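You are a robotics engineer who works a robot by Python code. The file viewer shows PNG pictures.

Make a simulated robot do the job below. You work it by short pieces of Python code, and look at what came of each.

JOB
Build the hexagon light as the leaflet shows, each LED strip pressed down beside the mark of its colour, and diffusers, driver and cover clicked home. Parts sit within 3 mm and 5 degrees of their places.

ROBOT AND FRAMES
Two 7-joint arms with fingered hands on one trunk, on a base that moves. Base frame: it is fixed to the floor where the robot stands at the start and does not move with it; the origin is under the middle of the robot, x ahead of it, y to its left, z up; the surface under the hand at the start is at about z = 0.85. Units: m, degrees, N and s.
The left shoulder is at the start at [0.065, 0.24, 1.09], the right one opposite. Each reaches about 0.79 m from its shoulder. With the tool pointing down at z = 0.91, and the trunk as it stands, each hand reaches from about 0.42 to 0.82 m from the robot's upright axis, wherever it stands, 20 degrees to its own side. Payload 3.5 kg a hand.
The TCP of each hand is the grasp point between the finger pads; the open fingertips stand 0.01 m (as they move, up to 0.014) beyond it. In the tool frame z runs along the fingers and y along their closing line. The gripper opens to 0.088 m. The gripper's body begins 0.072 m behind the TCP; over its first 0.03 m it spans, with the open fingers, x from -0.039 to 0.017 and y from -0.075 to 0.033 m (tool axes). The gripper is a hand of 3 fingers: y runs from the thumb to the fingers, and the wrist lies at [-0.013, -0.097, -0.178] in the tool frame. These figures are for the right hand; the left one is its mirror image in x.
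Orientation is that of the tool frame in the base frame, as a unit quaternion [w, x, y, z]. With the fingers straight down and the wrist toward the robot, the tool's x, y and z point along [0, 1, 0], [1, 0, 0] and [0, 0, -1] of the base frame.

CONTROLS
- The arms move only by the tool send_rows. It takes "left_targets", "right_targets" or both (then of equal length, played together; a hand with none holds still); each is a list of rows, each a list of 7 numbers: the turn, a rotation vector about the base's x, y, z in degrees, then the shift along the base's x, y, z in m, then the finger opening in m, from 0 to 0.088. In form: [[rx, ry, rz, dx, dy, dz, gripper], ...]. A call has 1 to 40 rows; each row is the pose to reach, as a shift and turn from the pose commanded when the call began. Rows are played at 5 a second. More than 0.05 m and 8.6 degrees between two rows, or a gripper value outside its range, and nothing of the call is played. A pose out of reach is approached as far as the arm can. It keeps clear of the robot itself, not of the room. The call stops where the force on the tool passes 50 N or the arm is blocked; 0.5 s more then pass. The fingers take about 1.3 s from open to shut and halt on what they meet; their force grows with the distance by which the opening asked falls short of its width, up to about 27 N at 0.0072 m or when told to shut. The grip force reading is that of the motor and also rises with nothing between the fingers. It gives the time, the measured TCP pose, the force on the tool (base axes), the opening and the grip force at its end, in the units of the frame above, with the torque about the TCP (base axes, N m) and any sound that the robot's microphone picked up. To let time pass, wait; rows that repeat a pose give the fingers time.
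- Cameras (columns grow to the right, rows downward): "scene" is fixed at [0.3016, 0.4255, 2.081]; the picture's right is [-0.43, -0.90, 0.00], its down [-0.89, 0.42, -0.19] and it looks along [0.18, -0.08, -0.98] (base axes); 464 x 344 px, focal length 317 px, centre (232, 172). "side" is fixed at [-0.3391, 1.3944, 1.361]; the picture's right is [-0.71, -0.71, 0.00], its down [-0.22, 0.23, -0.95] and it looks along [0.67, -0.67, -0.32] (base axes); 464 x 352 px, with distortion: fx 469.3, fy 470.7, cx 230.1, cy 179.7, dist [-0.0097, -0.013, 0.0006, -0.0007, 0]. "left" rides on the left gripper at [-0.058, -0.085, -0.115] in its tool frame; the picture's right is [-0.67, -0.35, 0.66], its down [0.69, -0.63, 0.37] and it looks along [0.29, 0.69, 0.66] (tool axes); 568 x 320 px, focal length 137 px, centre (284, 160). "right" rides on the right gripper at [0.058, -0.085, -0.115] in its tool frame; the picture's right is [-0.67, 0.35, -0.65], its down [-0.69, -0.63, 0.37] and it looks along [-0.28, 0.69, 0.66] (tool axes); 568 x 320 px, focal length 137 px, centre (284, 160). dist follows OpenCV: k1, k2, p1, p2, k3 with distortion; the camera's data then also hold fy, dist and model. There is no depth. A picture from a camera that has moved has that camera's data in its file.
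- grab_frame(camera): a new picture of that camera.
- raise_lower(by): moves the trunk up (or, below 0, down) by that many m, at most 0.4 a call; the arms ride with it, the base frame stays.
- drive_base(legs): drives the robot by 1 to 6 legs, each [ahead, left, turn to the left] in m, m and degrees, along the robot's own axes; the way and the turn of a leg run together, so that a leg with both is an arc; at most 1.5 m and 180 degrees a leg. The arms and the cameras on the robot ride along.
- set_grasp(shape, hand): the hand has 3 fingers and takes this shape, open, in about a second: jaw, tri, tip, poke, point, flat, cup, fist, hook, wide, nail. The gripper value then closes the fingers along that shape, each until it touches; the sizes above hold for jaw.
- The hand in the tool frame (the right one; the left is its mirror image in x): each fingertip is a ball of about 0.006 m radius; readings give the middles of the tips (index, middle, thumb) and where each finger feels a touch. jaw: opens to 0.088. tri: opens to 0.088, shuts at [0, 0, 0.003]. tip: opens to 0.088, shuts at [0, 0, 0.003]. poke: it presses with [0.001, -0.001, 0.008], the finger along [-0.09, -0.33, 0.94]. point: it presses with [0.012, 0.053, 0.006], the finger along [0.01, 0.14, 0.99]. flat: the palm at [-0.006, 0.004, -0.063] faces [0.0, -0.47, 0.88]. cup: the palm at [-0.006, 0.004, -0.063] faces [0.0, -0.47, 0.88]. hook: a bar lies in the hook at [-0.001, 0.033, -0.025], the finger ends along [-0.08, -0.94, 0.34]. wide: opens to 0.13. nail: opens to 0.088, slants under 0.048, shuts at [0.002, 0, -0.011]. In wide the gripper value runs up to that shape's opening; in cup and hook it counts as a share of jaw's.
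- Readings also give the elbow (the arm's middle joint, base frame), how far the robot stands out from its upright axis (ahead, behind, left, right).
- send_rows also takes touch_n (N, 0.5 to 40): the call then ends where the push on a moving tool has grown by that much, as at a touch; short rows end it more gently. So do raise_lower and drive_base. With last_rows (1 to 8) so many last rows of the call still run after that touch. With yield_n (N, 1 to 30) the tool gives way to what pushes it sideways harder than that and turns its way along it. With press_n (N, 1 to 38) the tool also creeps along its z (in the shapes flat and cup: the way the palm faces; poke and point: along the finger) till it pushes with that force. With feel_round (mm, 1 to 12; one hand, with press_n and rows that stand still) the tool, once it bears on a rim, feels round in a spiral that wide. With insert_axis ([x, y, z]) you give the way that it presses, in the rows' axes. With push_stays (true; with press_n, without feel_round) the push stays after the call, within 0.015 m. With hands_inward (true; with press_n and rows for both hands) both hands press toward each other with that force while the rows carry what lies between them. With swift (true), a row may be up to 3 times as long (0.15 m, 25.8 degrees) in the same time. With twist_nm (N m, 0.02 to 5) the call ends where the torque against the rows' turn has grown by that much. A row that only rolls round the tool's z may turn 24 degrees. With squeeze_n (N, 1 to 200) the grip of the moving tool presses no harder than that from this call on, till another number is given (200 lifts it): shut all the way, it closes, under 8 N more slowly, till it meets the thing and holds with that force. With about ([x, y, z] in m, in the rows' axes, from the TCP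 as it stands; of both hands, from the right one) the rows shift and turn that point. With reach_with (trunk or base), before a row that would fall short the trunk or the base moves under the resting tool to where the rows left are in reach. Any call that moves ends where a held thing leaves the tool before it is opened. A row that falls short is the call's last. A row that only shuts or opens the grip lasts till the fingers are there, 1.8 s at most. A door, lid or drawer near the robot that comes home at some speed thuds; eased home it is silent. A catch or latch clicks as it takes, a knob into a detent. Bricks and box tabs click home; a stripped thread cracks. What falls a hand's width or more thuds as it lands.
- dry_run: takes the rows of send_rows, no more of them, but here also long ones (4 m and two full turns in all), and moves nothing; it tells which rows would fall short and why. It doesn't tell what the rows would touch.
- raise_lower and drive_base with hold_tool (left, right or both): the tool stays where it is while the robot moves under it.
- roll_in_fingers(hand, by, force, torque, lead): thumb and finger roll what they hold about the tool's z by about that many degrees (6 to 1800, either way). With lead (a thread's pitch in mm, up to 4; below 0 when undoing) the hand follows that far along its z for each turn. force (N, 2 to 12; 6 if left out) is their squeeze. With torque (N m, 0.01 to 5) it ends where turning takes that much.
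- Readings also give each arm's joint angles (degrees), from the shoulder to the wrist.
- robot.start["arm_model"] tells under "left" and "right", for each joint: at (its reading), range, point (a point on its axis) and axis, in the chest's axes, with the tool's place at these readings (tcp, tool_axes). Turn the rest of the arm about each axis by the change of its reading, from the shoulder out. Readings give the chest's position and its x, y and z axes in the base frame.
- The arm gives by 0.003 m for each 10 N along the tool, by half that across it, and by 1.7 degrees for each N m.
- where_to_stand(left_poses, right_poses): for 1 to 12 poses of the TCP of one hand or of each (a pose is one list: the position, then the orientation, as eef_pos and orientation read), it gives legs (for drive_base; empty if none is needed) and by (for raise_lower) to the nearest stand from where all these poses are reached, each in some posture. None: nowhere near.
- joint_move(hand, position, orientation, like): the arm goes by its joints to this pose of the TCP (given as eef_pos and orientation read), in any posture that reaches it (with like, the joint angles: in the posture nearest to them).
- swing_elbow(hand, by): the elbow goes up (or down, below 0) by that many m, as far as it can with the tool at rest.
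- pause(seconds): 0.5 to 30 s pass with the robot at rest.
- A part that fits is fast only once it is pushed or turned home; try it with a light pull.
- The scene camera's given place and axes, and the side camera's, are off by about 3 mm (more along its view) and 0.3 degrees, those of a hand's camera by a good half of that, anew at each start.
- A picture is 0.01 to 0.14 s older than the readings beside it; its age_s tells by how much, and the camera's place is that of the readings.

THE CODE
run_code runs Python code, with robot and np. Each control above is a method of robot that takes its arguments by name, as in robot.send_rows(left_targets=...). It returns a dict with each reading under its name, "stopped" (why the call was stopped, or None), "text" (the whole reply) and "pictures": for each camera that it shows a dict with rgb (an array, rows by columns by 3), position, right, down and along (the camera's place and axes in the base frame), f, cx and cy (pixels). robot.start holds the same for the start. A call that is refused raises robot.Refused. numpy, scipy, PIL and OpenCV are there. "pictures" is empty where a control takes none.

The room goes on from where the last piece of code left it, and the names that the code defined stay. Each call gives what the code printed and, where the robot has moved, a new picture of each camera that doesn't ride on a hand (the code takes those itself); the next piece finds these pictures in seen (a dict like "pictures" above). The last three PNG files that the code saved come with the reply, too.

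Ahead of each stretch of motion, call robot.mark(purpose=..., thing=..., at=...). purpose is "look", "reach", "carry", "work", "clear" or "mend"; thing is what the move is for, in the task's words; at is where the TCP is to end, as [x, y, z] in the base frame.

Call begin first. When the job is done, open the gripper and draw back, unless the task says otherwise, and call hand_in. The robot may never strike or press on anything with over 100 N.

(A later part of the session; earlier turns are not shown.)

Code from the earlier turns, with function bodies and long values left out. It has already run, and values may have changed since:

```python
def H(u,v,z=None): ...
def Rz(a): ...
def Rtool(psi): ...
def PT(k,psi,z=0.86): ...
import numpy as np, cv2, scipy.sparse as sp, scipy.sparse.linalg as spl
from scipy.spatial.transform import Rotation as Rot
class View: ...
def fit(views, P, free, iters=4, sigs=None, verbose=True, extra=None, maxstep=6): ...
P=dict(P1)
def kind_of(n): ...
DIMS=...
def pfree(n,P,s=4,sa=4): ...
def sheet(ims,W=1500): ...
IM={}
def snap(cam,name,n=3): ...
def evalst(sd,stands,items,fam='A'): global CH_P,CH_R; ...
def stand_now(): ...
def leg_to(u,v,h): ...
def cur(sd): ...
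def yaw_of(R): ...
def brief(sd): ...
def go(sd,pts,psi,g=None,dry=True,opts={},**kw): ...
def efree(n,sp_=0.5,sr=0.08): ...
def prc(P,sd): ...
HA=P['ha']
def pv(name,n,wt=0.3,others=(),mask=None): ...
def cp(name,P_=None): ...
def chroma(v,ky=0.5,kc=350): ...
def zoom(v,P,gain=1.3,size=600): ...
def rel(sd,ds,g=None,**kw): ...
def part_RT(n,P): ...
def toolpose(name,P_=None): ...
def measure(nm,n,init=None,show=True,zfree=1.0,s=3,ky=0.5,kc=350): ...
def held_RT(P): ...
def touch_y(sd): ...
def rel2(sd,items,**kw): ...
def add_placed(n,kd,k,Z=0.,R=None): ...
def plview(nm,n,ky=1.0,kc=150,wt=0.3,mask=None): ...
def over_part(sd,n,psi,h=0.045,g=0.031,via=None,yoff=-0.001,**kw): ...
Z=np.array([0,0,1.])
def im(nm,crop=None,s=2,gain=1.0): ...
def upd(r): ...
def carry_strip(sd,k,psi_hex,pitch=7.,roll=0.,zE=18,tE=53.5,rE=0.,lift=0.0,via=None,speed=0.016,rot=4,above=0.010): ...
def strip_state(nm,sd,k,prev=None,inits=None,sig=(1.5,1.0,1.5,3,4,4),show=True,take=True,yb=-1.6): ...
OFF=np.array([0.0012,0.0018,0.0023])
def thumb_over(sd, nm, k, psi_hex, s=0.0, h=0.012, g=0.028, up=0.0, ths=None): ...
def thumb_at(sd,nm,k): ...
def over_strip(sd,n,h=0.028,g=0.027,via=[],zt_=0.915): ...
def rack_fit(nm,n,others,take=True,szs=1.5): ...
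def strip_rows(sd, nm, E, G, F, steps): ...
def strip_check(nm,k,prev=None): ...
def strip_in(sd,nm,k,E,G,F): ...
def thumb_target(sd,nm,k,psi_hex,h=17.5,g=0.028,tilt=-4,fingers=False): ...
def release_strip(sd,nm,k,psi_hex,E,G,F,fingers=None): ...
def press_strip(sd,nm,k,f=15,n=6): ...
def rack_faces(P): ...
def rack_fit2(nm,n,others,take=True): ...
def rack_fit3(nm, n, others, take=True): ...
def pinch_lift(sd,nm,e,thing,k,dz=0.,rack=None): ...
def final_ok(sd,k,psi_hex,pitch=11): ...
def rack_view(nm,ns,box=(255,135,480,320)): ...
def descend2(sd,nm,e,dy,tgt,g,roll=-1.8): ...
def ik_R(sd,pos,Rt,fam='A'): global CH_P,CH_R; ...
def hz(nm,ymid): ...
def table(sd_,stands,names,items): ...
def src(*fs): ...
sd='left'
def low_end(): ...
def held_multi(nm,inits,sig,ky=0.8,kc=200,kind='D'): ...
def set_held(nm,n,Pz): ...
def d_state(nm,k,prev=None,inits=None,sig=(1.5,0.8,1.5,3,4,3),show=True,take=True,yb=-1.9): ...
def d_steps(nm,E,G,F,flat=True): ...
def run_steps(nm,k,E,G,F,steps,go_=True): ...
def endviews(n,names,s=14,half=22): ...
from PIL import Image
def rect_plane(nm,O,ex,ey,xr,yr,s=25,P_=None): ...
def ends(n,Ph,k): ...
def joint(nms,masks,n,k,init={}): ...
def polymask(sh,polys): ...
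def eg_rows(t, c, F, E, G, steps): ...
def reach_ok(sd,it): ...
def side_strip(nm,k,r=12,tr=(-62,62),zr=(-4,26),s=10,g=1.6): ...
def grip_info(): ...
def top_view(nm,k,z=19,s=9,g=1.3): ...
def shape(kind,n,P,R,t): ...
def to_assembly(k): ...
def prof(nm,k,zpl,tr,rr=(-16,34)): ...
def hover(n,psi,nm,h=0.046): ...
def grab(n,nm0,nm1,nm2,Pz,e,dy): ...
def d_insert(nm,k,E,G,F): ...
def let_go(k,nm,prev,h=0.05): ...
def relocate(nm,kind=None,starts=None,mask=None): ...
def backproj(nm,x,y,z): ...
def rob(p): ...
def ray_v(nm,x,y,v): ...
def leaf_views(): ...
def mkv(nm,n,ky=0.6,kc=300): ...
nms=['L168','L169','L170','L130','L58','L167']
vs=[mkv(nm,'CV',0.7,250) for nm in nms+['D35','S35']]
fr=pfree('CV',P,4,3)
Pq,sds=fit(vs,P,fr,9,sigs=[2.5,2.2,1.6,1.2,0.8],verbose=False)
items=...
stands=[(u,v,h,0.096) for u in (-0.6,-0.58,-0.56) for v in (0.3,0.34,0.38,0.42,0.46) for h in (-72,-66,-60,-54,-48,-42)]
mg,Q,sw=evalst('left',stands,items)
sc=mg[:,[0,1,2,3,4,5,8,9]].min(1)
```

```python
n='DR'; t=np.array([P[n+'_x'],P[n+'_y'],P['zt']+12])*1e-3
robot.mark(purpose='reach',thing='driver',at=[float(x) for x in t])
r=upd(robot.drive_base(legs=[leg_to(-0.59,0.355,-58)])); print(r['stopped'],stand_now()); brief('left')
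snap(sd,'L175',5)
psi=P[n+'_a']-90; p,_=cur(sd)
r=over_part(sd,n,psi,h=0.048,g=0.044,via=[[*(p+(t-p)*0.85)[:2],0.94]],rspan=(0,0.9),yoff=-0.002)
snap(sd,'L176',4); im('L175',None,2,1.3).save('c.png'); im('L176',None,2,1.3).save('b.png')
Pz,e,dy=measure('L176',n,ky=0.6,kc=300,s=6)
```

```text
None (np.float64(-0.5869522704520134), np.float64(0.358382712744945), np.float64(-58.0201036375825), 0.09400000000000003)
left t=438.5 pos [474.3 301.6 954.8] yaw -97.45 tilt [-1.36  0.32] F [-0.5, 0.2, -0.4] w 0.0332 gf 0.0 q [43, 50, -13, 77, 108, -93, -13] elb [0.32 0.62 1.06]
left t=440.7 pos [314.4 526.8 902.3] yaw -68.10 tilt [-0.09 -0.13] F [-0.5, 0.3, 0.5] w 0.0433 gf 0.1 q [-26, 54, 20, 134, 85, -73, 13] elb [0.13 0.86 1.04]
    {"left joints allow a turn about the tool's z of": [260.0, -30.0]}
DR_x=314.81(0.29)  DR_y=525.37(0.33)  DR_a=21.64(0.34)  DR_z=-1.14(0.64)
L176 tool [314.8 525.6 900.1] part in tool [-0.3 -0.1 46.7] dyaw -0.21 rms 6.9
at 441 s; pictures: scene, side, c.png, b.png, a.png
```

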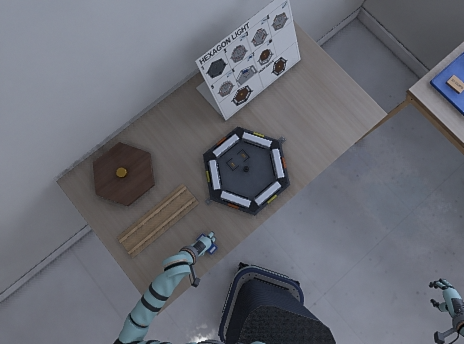

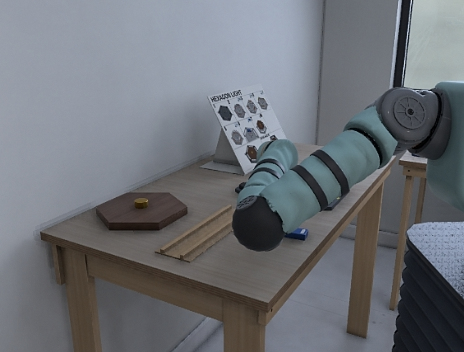

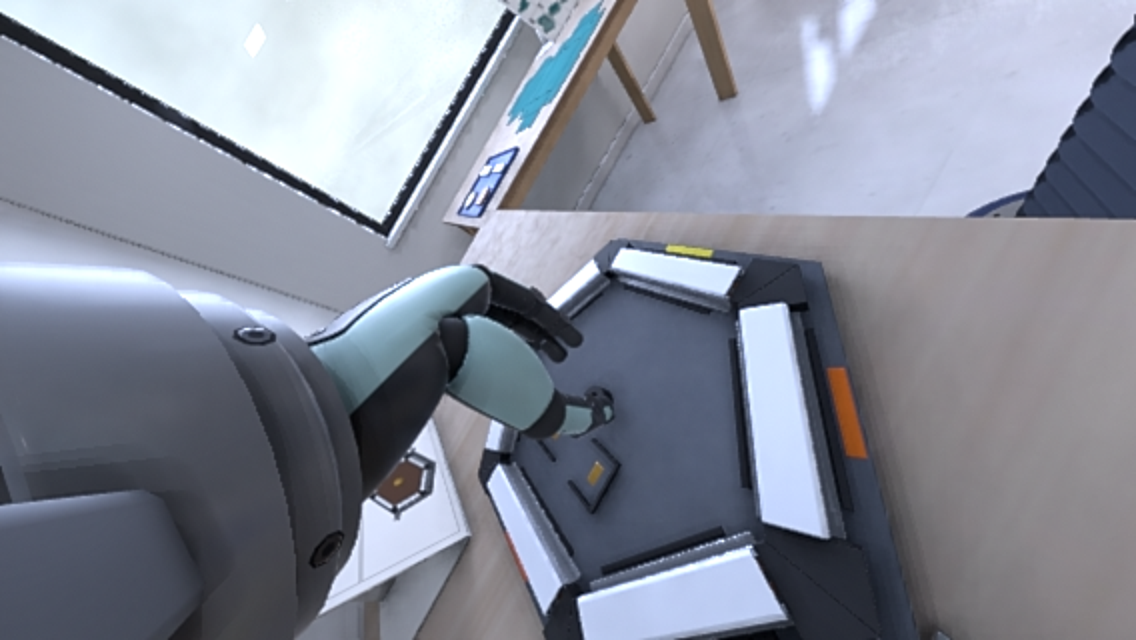

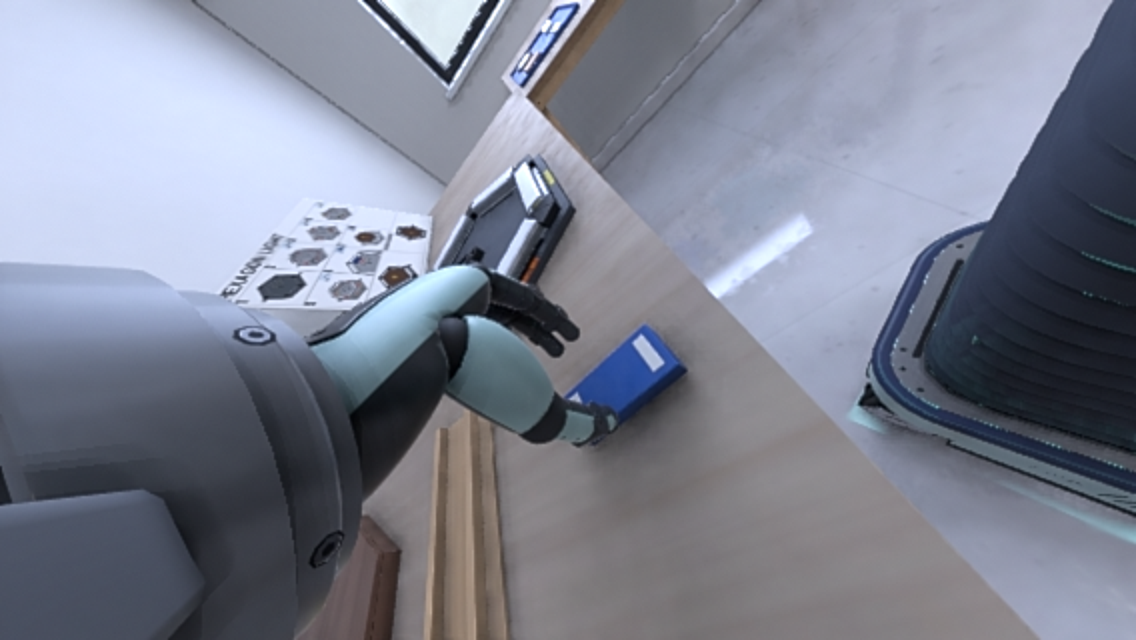

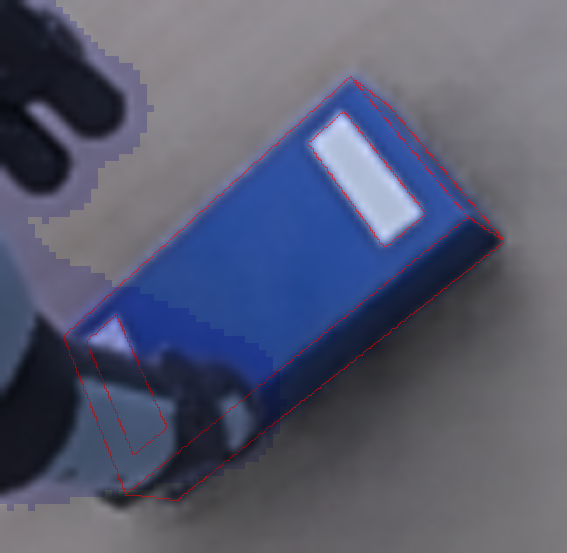

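```python
r=descend2(sd,'L176',e,dy,(0.8,-2.0,11.0),0.042,roll=-1.0)
P.update({k_:Pz[k_] for k_ in Pz if k_.startswith('DR_')})
snap(sd,'L177'); Pz,e,dy=measure('L177',n,ky=0.6,kc=300,s=2,zfree=1.5); grip_info()
```

```text
left t=442.6 pos [315.8 522.4 867. ] yaw -68.57 tilt [-0.52 -0.33] F [0.1, 0.9, 0.5] w 0.0419 gf 0.1 q [-25, 49, 15, 130, 80, -71, 7] elb [0.12 0.85 1.02]
    {'left_mean force': [-0.24, -0.27, 0.26], 'right_mean force': [-0.1, -0.12, -0.07], "left joints allow a turn about the tool's z of": [250.0, -120.0]}
DR_x=313.24(0.24)  DR_y=525.82(0.26)  DR_a=21.54(0.37)  DR_z=-0.94(0.48)
L177 tool [313.1 522.8 866.9] part in tool [ 1.2 -2.9 13.3] dyaw 0.02 rms 6.0
tips [[-5.3, 26.7, 2.7], [9.9, 27.0, 3.5], [-0.2, -28.1, 3.2]] touch None
at 443 s; pictures: scene, side, a.png
```

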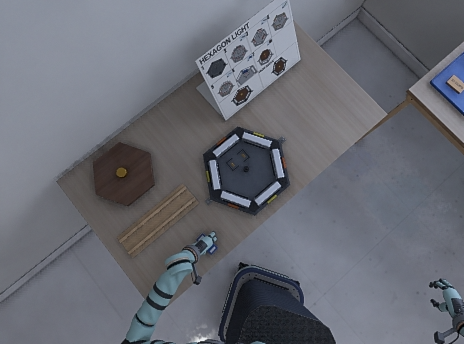

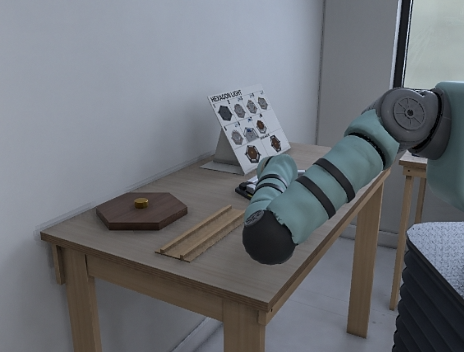

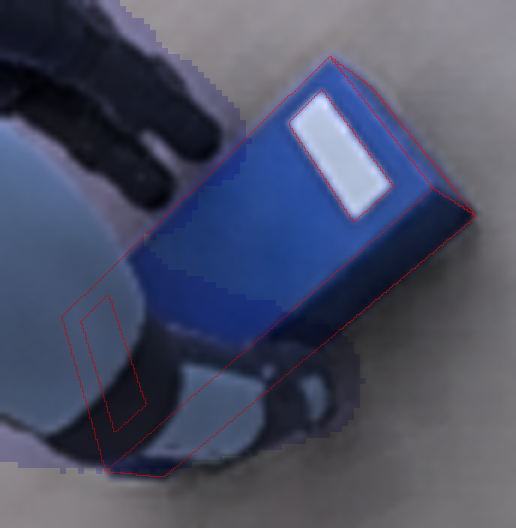

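```python
t,R=toolpose('L177'); d=R@np.array([0.0003,-0.0005,0.0026])
r=rel(sd,[d,d],g=[0.042,0.039])
r=rel(sd,[Z*0]*2,g=0.0,squeeze_n=10); grip_info()
snap(sd,'L178'); Pz,e,dy=measure('L178',n,init=Pz,ky=0.6,kc=300,s=2,zfree=1.5); set_held('L178',n,Pz); print(touch_y(sd))
```

```text
left t=443.2 pos [314.8 522.  863.5] yaw -68.57 tilt [-0.52 -0.33] F [-0.4, -0.7, -0.4] w 0.0394 gf 0.1 q [-25, 48, 15, 130, 79, -71, 6] elb [0.12 0.84 1.02]
    {"left joints allow a turn about the tool's z of": [250.0, -120.0]}
left t=444.4 pos [314.7 521.9 863.7] yaw -68.57 tilt [-0.63 -0.35] F [0.6, -0.2, 0.8] w 0.0299 gf 10.0 q [-25, 48, 15, 130, 80, -71, 7] elb [0.12 0.84 1.02]
    {'left_mean force': [0.11, -0.3, 0.01], 'left_touch': [[-0.0047, 0.0178, 0.0034], [0.0099, 0.0177, 0.0051], [-0.0001, -0.0189, 0.0034]], 'right_mean force': [0.2, 0.06, -0.26], "left joints allow a turn about the tool's z of": [250.0, -120.0]}
tips [[-5.0, 20.6, 3.0], [10.6, 21.8, 5.2], [-0.1, -22.2, 2.8]] touch [[-0.0047, 0.0178, 0.0034], [0.0099, 0.0177, 0.0051], [-0.0001, -0.0189, 0.0034]]
DR_x=314.32(0.25)  DR_y=523.88(0.25)  DR_a=21.95(0.29)  DR_z=-0.47(0.51)
L178 tool [313.9 522.2 864. ] part in tool [ 1.  -1.5 10. ] dyaw 0.45 rms 5.3
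{'x': np.float64(1.01), 'y': np.float64(-1.51), 'z': np.float64(9.96), 'a': np.float64(0.45), 'r': np.float64(0.64), 'p': np.float64(0.15)}
-0.5000000000000004
at 444 s; pictures: scene, side, a.png
```

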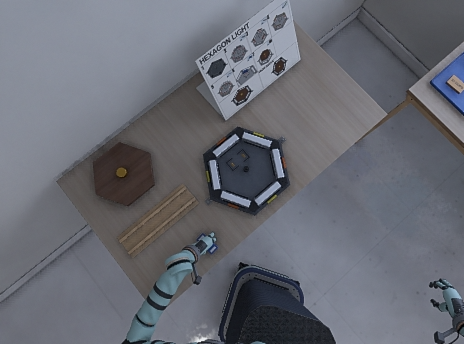

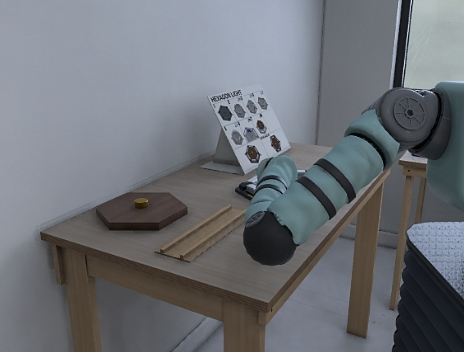

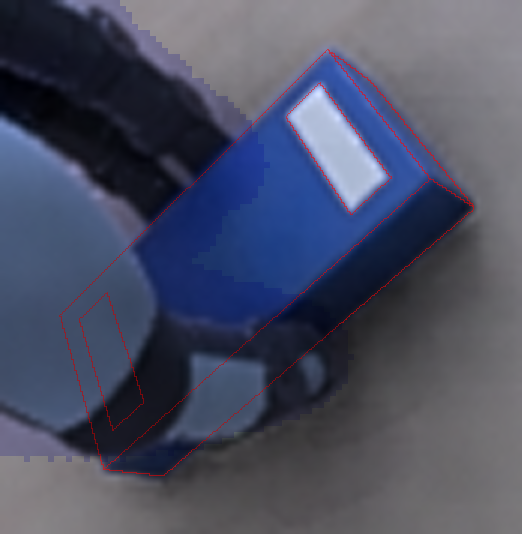

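```python
ims=[]
for nm,hn in (('D33b','L137'),('D31','L134')):
    t,R=toolpose(hn); O=t-R@OFF
    q=cp(nm); print(nm,[k_ for k_ in q if k_ not in('rgb','st')], R.T@(O-q['position'])/np.linalg.norm(O-q['position']),IM[hn]['st']['left_fingertips'])
    A=np.clip(rect_plane(nm,O,R[:,1],-R[:,2],(-70,70),(-20,70),7)*1.9,0,255).astype(np.uint8).copy()
    for y in range(-60,61,10): cv2.line(A,((y+70)*7,0),((y+70)*7,630),(255,0,0) if y else (0,255,0),1)
    for z in range(-10,61,10): cv2.line(A,(0,(70-z)*7),(980,(70-z)*7),(255,0,0) if z else (0,255,0),1)
    ims.append(A)
Image.fromarray(np.vstack(ims)).save('a.png')
im('L178',(255,175,325,235),14,1.8).save('b.png')
```

```text
D33b ['position', 'right', 'down', 'along', 'f', 'cx', 'cy', 'fy', 'dist', 'model', 'age_s', 'cam'] [-0.906458    0.28266329  0.31389256] [[-0.0043, 0.021, 0.0026], [0.0097, 0.0205, 0.0026], [0.0013, -0.0209, 0.002]]
D31 ['position', 'right', 'down', 'along', 'f', 'cx', 'cy', 'fy', 'dist', 'model', 'age_s', 'cam'] [-0.92375207  0.28465778  0.25625033] [[-0.0044, 0.0161, 0.0025], [0.009, 0.0145, 0.0029], [-0.0001, -0.0171, 0.0024]]
at 444 s; pictures: a.png, b.png
```

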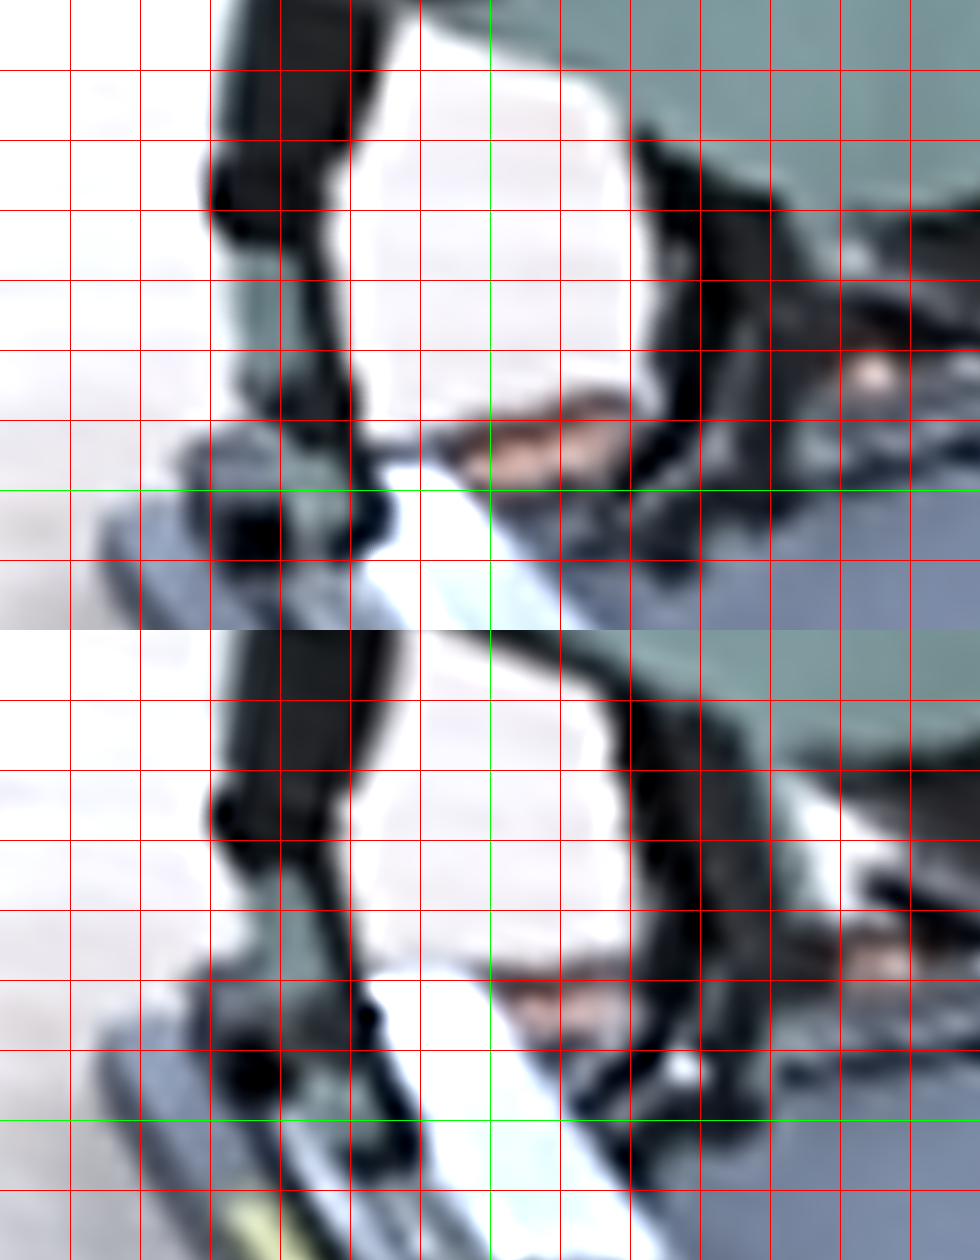

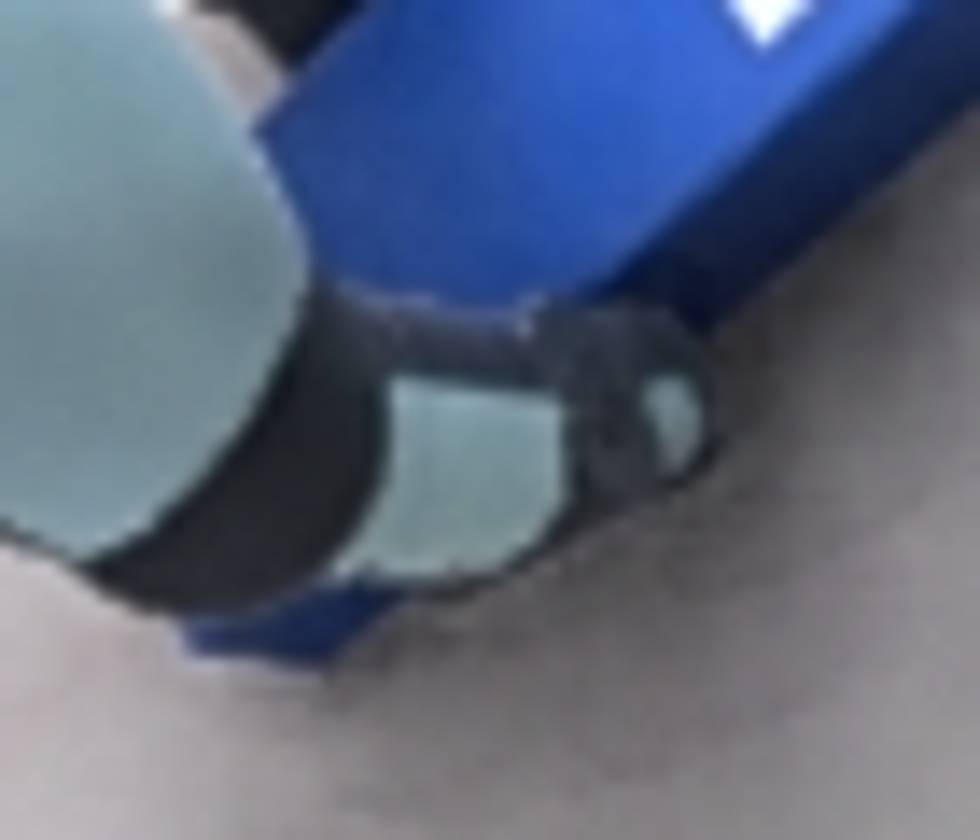

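```python
cpk=H(P['du']*1e-3,0,P['zp']*1e-3); Rpk=Rz(HA+90)
def tool_for(Rp_list,tp,psi_hex):
    Rh,th=held_RT(P); best=None
    for Rp in Rp_list:
        Rt=Rp@Rh.T; d=abs((yaw_of(Rt)-HA-psi_hex+180)%360-180)
        if best is None or d<best[0]: best=(d,Rt)
    Rt=best[1]; return tp-Rt@th,Rt
tt,Rt=tool_for([Rpk,Rpk@Rz(180)],cpk+Z*0.015,0); print(np.round(tt*1000,1),yaw_of(Rt))
robot.mark(purpose='carry',thing='driver',at=[float(x) for x in tt-Z*0.015])
p,_=cur(sd); zt_=0.922
r=go(sd,[[p[0],p[1],zt_],[*(tt+(p-tt)*0.03)[:2],zt_],tt],Rt,rspan=(0.1,0.85),round_=0.025,speed=0.03,rot=6)
grip_info(); snap(sd,'L179',4)
vh=held_multi('L179',[(P['h_x'],touch_y(sd)-1.5,P['h_z'],P['h_a'],P['h_r'],P['h_p'])],(1,0.7,1,2,1.5,1.5),kind='V',ky=0.6,kc=300)
v=relocate('L179','V',starts=[(0,0,0),(0,2,0),(0,-2,0),(-2,0,0),(2,0,0)])
def v_state(nm,c):
    t,R=toolpose(nm); Rh,th=held_RT(P); Rp=R@Rh; tp=t+R@th; M=Rz(HA).T@Rp
    if M[1,0]<0: M=M@Rz(180)
    ang=np.degrees(Rot.from_matrix(M@Rz(90).T).as_rotvec()); d=Rz(HA).T@(tp-c)*1000
    print('part (u,v,z)',np.round(d,1),'turn about u,v,z',np.round(ang,2)); return d,ang,t,tp
d,ang,t,tp=v_state('L179',cpk)
sheet([zoom(vh,P,1.3,600),zoom(View(v.p,v.cam,v.build,(230,90,420,270),v.mask,name='L179'),P,1.7,750)]).save('a.png'); im('L179',None,2,1.3).save('b.png')
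```

```text
[556.5 280.1 890.4] 14.56906212810859
left t=449.0 pos [556.4 280.  890.6] yaw 14.63 tilt [ 0.31 -0.53] F [-0.5, -0.8, -1.1] w 0.0296 gf 9.8 q [53, 30, -21, 60, 40, -106, 105] elb [0.3  0.5  1.04]
    {'left_touch': [[-0.0053, 0.0183, 0.0033], [0.0094, 0.0184, 0.0041], [0.0016, -0.0184, 0.0029]], "left joints allow a turn about the tool's z of": [110.0, -30.0]}
tips [[-5.0, 20.6, 3.0], [10.3, 20.6, 4.0], [0.9, -21.6, 2.8]] touch [[-0.0053, 0.0183, 0.0033], [0.0094, 0.0184, 0.0041], [0.0016, -0.0184, 0.0029]]
L179 h_x=0.55 h_y=-3.53 h_z=12.03 h_a=-0.91 h_r=0.13 h_p=1.35 rms 9.4
(0, 0, 0) [-1.41 -0.05 -0.56 -0.35 -0.09  0.18] rms 3.25
(0, 2, 0) [-2.13  0.89 -0.7  -0.16  0.02  0.09] rms 3.13
(0, -2, 0) [-2.35  0.58 -0.86 -0.19  0.08  0.04] rms 4.31
(-2, 0, 0) [-2.13  0.38 -0.54 -0.27  0.03  0.1 ] rms 3.11
(2, 0, 0) [-0.48 -0.11 -0.25 -0.35 -0.13  0.11] rms 3.76
part (u,v,z) [-3.3  1.9 14.1] turn about u,v,z [-1.11 -0.22 -1.2 ]
at 449 s; pictures: scene, side, a.png, b.png
```

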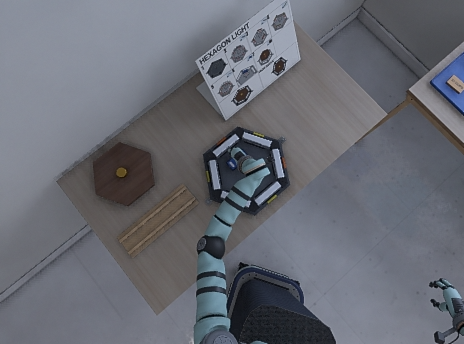

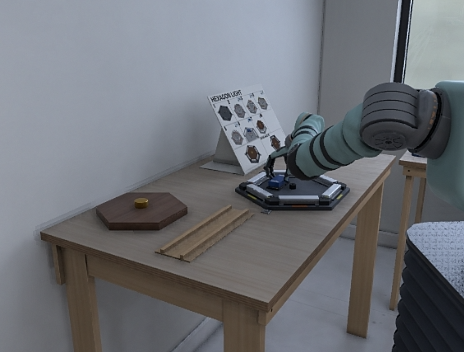

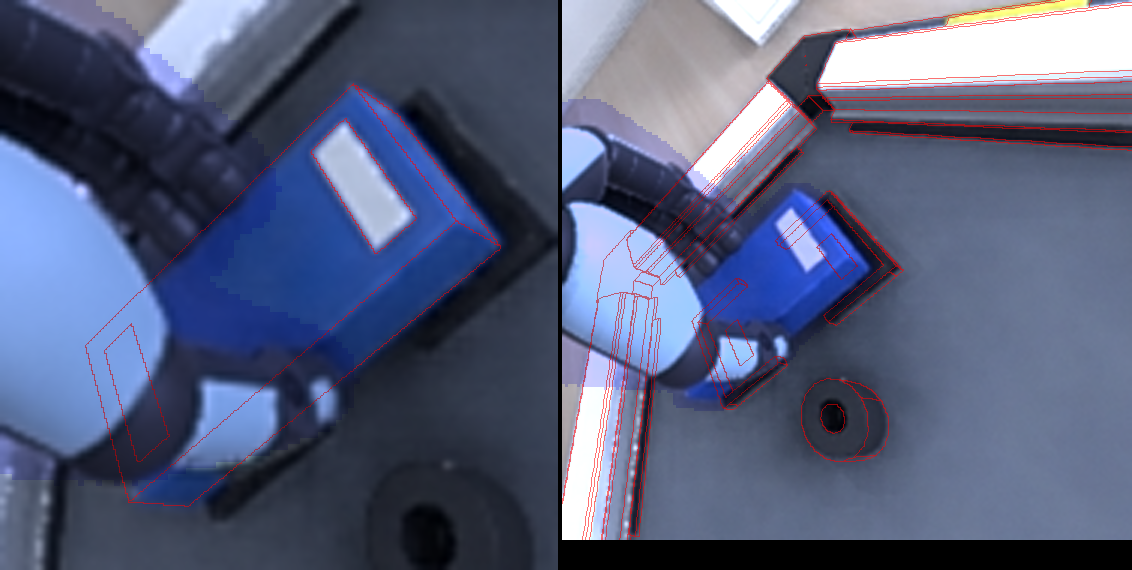

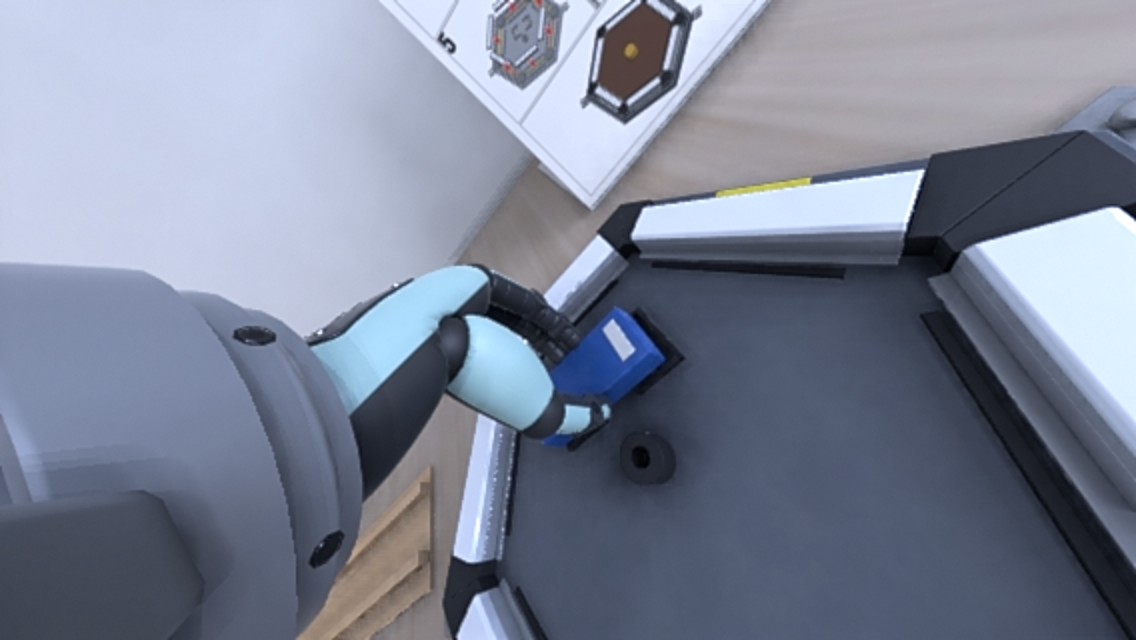

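```python
sheet([im('L178',(255,140,355,235),7,1.6),im('L179',(255,140,355,235),7,1.6)]).save('b.png')
for nm in ('L178','L179'):
    for init,sig in (((1,-2,10,0,0.6,0),(2,2,3,3,5,3)),((1,-2,14,0,0.6,0),(2,2,3,3,5,3)),((1,-2,12,0,0.6,0),(2,0.2,3,3,5,3))):
        vh=held_multi(nm,[init],sig,kind='V',ky=1.0,kc=120)
zoom(vh,P,1.3,700).save('a.png')
```

```text
L178 h_x=0.73 h_y=-1.78 h_z=10.12 h_a=0.31 h_r=1.50 h_p=0.98 rms 3.0
L178 h_x=0.82 h_y=-1.58 h_z=10.38 h_a=0.37 h_r=1.36 h_p=0.94 rms 3.0
L178 h_x=0.66 h_y=-1.95 h_z=9.94 h_a=0.30 h_r=1.65 h_p=1.02 rms 3.0
L179 h_x=-0.06 h_y=-4.00 h_z=12.61 h_a=-0.93 h_r=1.02 h_p=3.14 rms 4.7
L179 h_x=0.01 h_y=-3.80 h_z=12.97 h_a=-0.78 h_r=0.93 h_p=3.20 rms 4.7
L179 h_x=0.82 h_y=-2.11 h_z=14.84 h_a=-0.43 h_r=-0.38 h_p=2.44 rms 4.9
at 449 s; pictures: b.png, a.png
```

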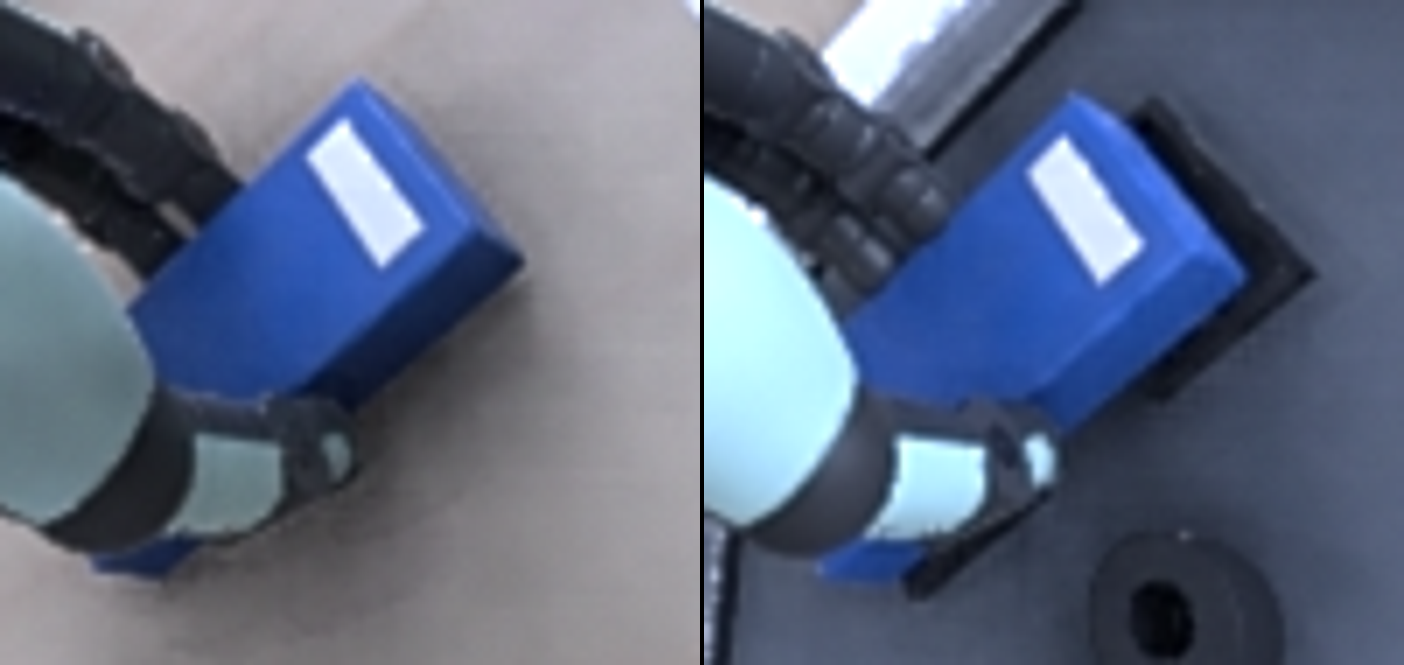

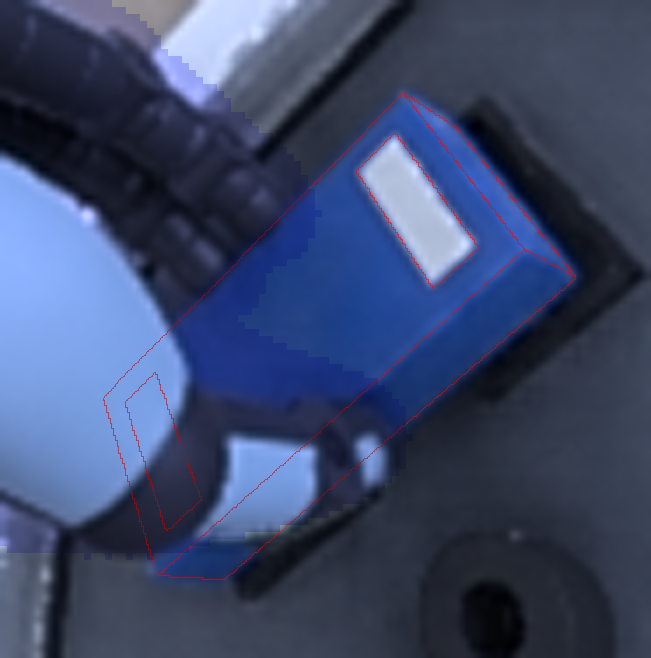

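```python
P.update(h_x=0.8,h_y=-2.1,h_z=14.8,h_a=-0.4,h_r=0.0,h_p=1.5)
d,ang,t,tp=v_state('L179',cpk)
rv=-(Rz(HA)@(ang*[1,0.5,1])); Rr=Rot.from_rotvec(np.radians(rv))
def row(f,z): 
    Rf=Rot.from_rotvec(np.radians(rv*f)); tgt=tp+(cpk-tp)*[f,f,0]; tgt[2]=cpk[2]+z*1e-3
    return (rv*f,tgt+Rf.apply(t-tp)-t,0.0)
it=[row(1,d[2]-1.5),row(1,7.5),row(1,4.5),row(1,1.5),row(1,-0.5),row(1,-1.0)]
robot.mark(purpose='work',thing='driver',at=[float(x) for x in t+it[-1][1]])
r=rel2(sd,it); grip_info(); print(r.get('heard'))
snap(sd,'L180',4)
vh=held_multi('L180',[(0.8,touch_y(sd)-1.6,z_,-0.4,0,1) for z_ in (14,10)],(1,0.4,3,2,2,2),kind='V',ky=1.0,kc=120)
v=relocate('L180','V',starts=[[P['L179e%d'%i] for i in range(6)],(-1,1,0)])
d,ang,t,tp=v_state('L180',cpk)
sheet([zoom(vh,P,1.3,600),zoom(View(v.p,v.cam,v.build,(230,90,420,270),v.mask,name='L180'),P,1.7,750)]).save('a.png'); im('L180',(255,135,365,240),8,1.9).save('b.png')
```

```text
part (u,v,z) [-1.9  2.1 11.3] turn about u,v,z [-1.26 -0.35 -0.69]
left t=450.4 pos [558.8 277.2 880. ] yaw 15.43 tilt [ 1.3  -0.56] F [0.4, 0.4, 4.2] w 0.0297 gf 9.8 q [55, 29, -22, 55, 38, -103, 105] elb [0.29 0.5  1.05]
    {'left_touch': [[-0.0048, 0.0183, 0.003], [0.0103, 0.0176, 0.0034], [0.0014, -0.0182, 0.0025]], "left joints allow a turn about the tool's z of": [110.0, -30.0], 'heard': 'snap'}
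tips [[-5.0, 20.6, 3.0], [10.3, 20.6, 4.0], [0.9, -21.6, 2.8]] touch [[-0.0048, 0.0183, 0.003], [0.0103, 0.0176, 0.0034], [0.0014, -0.0182, 0.0025]]
snap
L180 h_x=0.91 h_y=-2.31 h_z=13.51 h_a=-0.51 h_r=-0.47 h_p=1.91 rms 4.3
[np.float64(-2.13387991126181), np.float64(0.38101236035587455), np.float64(-0.5363691251371018), np.float64(-0.27492168331999683), np.float64(0.03014969159983367), np.float64(0.10089658720679519)] [-0.58  0.13  1.15 -0.31 -0.22  0.09] rms 3.13
(-1, 1, 0) [-0.56  0.13  1.13 -0.31 -0.2   0.11] rms 3.19
part (u,v,z) [ 0.3 -1.1  2.3] turn about u,v,z [-0.51 -1.33  0.1 ]
at 450 s; pictures: scene, side, a.png, b.png
```

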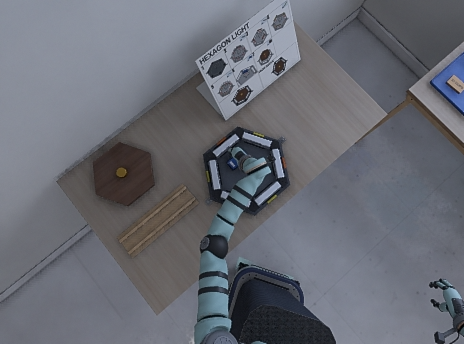

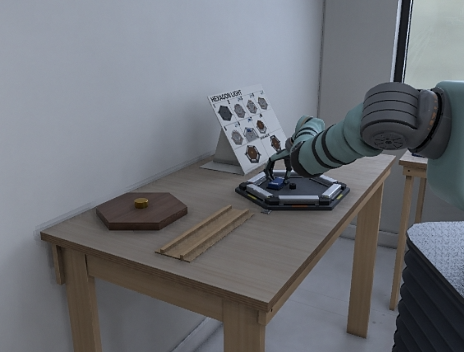

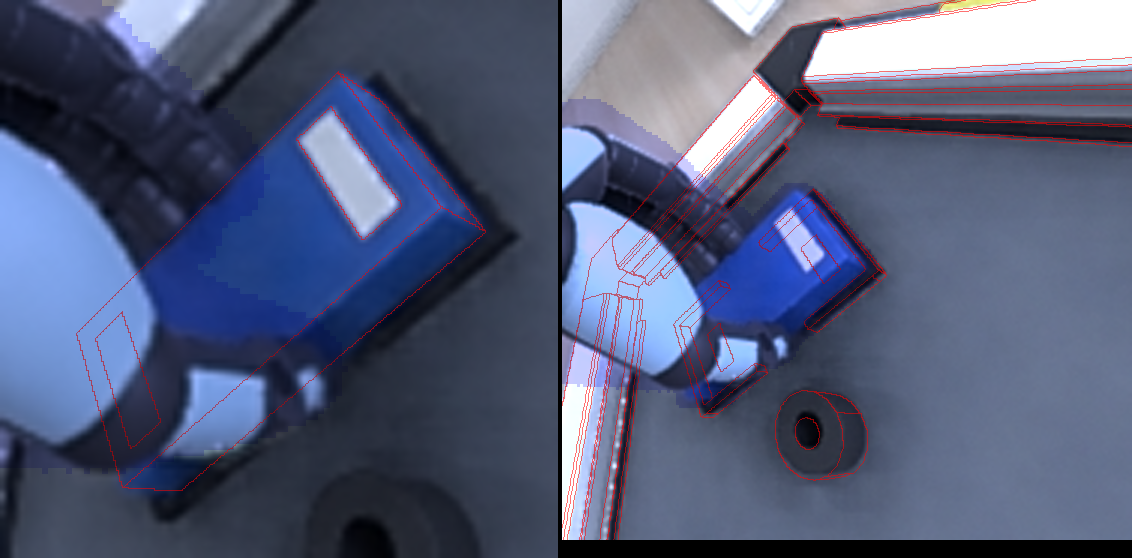

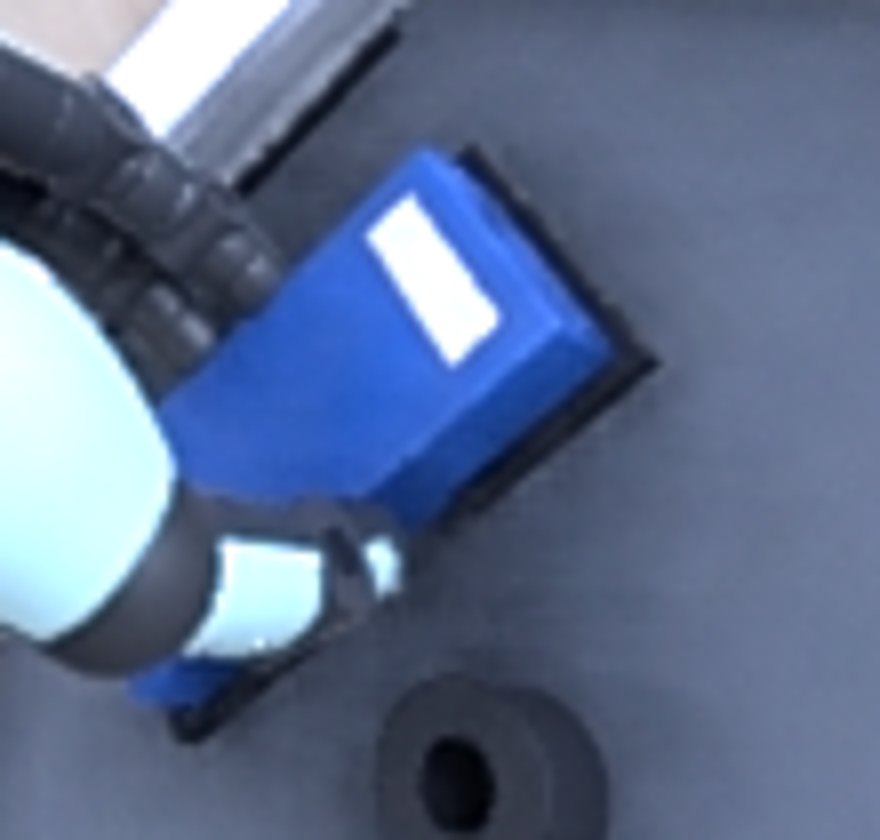

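```python
add_placed('drv','V',0,Z=0.,R=P['du'])
def joint2(nms,n,init={},ky=1.0,kc=120,sig=(3,3,4,3,6,4)):
    Pi=dict(P); Pi.update({n+'_'+a:b for a,b in init.items()})
    vs=[plview(nm,n,ky=ky,kc=kc) for nm in nms]
    fr={n+'_'+k_:(st,init.get(k_,0),s) for k_,s,st in zip('xyzarp',sig,(0.4,0.4,0.4,0.5,1.5,0.6))}
    Ph,sds=fit(vs,Pi,fr,7,sigs=[1.6,1.2,0.8],verbose=False);prc(Ph,sds); print([round(v.rms,1) for v in vs]); return Ph,vs
Ph,vs=joint2(['L180'],'drv',{'z':1})
p,R=cur(sd); robot.mark(purpose='clear',thing='driver',at=[float(p[0]),float(p[1]),0.93])
r=rel(sd,[Z*0],g=0.041); grip_info()
r=rel(sd,[Z*0.004,Z*0.014,Z*0.034,Z*0.052],g=[0.041,0.041,0.044,0.046])
snap(sd,'L181',5); v=relocate('L181',starts=[[P['L179e%d'%i] for i in range(6)],(-1,1,0)])
Ph,vs=joint2(['L181'],'drv',{'z':1})
Ph,vs=joint2(['L181','L180'],'drv',{'z':1})
sheet([zoom(vs[0],Ph,1.5,650),im('L181',vs[0].box,7,1.8)]).save('a.png'); im('L181',None,2,1.3).save('b.png')
```

```text
drv_x=-0.88(0.56)  drv_y=-1.83(0.32)  drv_z=2.77(0.70)  drv_a=0.18(0.51)  drv_r=-0.30(0.98)  drv_p=1.93(0.75)
[3.3]
left t=453.1 pos [559.8 279.2 880.8] yaw 15.43 tilt [ 1.28 -0.4 ] F [0.3, 0.3, 0.1] w 0.0408 gf 0.0 q [54, 29, -22, 55, 38, -104, 105] elb [0.29 0.49 1.05]
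    {'left_mean force': [0.21, 0.13, 0.16], 'right_mean force': [-0.2, 0.2, 0.07], "left joints allow a turn about the tool's z of": [110.0, -30.0]}
tips [[-4.7, 26.3, 2.9], [9.0, 27.8, 3.9], [-0.4, -27.5, 3.0]] touch None
left t=454.4 pos [560.2 278.6 928.2] yaw 15.43 tilt [ 1.28 -0.4 ] F [-0.3, 1.2, -0.4] w 0.0451 gf 0.0 q [56, 30, -17, 61, 41, -114, 105] elb [0.3  0.5  1.06]
    {"left joints allow a turn about the tool's z of": [110.0, -30.0]}
[np.float64(-2.13387991126181), np.float64(0.38101236035587455), np.float64(-0.5363691251371018), np.float64(-0.27492168331999683), np.float64(0.03014969159983367), np.float64(0.10089658720679519)] [-1.82  1.5  -0.5  -0.13  0.07  0.05] rms 3.25
(-1, 1, 0) [-1.79  1.71 -0.59 -0.08  0.04  0.01] rms 3.28
drv_x=-0.52(0.47)  drv_y=-1.28(0.37)  drv_z=3.81(0.79)  drv_a=-0.10(0.49)  drv_r=-1.10(1.06)  drv_p=1.63(0.83)
[2.8]
drv_x=0.38(0.35)  drv_y=-0.71(0.29)  drv_z=1.90(0.53)  drv_a=0.42(0.39)  drv_r=-1.17(0.80)  drv_p=0.52(0.69)
[3.1, 3.7]
at 454 s; pictures: scene, side, a.png, b.png
```

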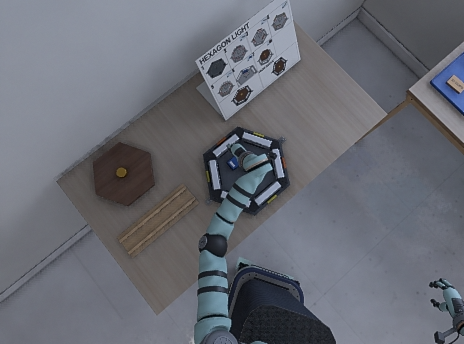

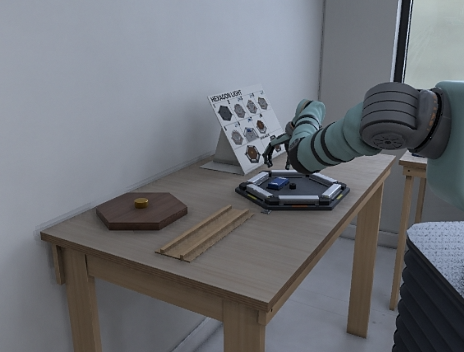

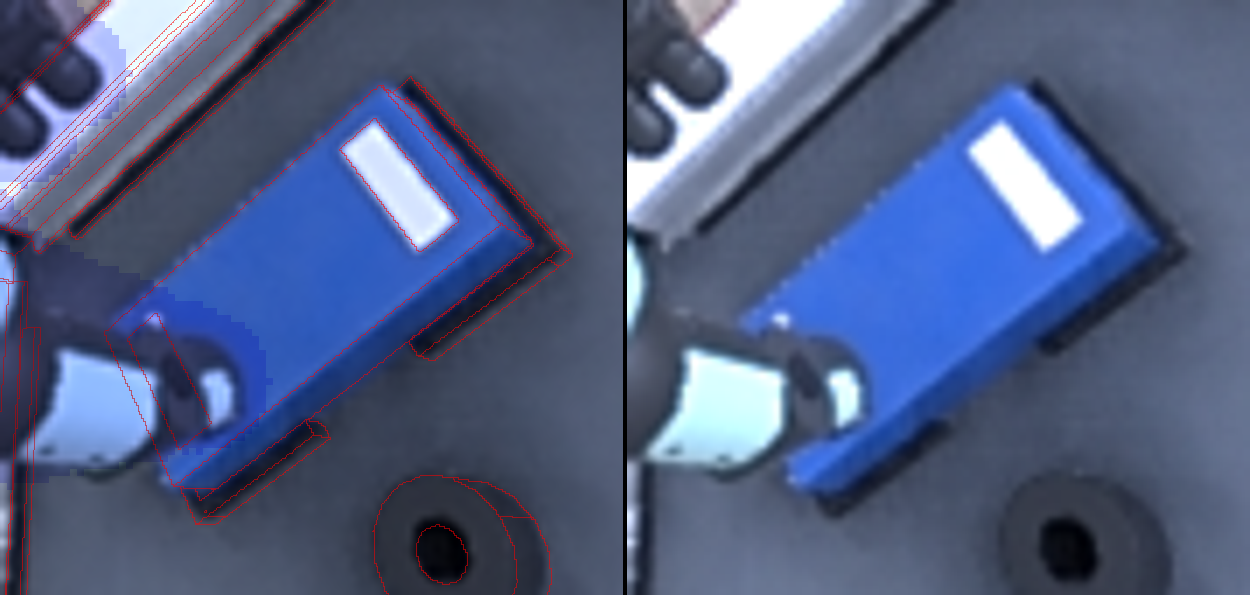

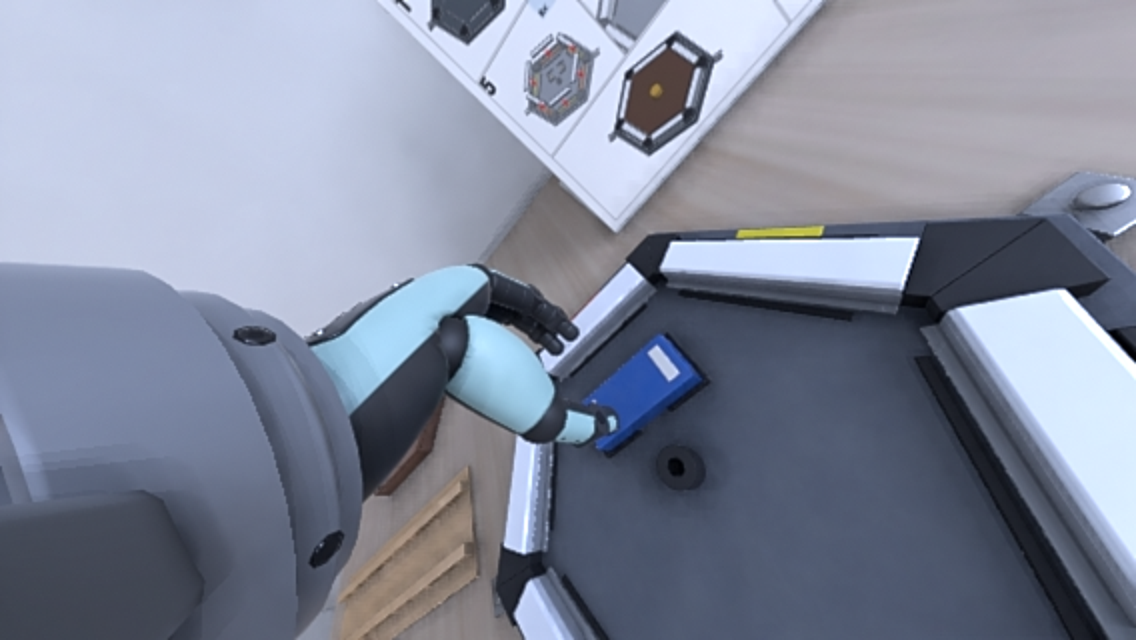

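```python
n='CV'; c0=np.array([P[n+'_x'],P[n+'_y'],P['zt']])*1e-3; psi=HA
tt=c0+Z*0.0294+Rtool(psi)[:,1]*0.002
robot.mark(purpose='reach',thing='cover',at=[float(x) for x in tt])
p,_=cur(sd)
r=go(sd,[[*(p+(tt-p)*0.15)[:2],0.945],[*(p+(tt-p)*0.88)[:2],0.945],tt+Z*0.036],psi,0.048,speed=0.04)
snap(sd,'L182',5); im('L182',None,2,1.3).save('b.png')
v=mkv('L182',n,0.7,250); fr=pfree(n,P,4,2); fr[n+'_z']=(0.4,0,2)
Pz,sds=fit([v],P,fr,7,sigs=[2.2,1.6,1.2,0.8],verbose=False); prc(Pz,sds); print(v.rms)
t,R=toolpose('L182'); Rp,tp=part_RT(n,Pz); e=R.T@(tp-t); print('part in tool',np.round(e*1000,1))
zoom(v,Pz,1.4,900).save('a.png')
snap('scene','S36',8); snap('side','D36',8)
for nm,ref in (('D36','D31'),('S36','S31')):
    for i in range(6): P[nm+'e%d'%i]=P[ref+'e%d'%i]
sheet([im('S36',(195,115,300,225),6,1.5),im('D36',(230,160,355,220),6,1.6)]).save('c.png')
```

```text
left t=458.1 pos [696.  708.4 920.5] yaw 15.21 tilt [0.07 0.09] F [0.5, 0.6, -0.2] w 0.0468 gf 0.1 q [30, 65, 4, 42, 57, -70, 46] elb [0.31 0.71 1.1 ]
    {"left joints allow a turn about the tool's z of": [30.0, -40.0]}
CV_x=698.01(0.08)  CV_y=707.93(0.08)  CV_a=105.03(0.09)  CV_z=-1.60(0.14)
2.3857385511657108
part in tool [-1.   2.3 68.3]
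at 458 s; pictures: scene, side, b.png, a.png, c.png
```

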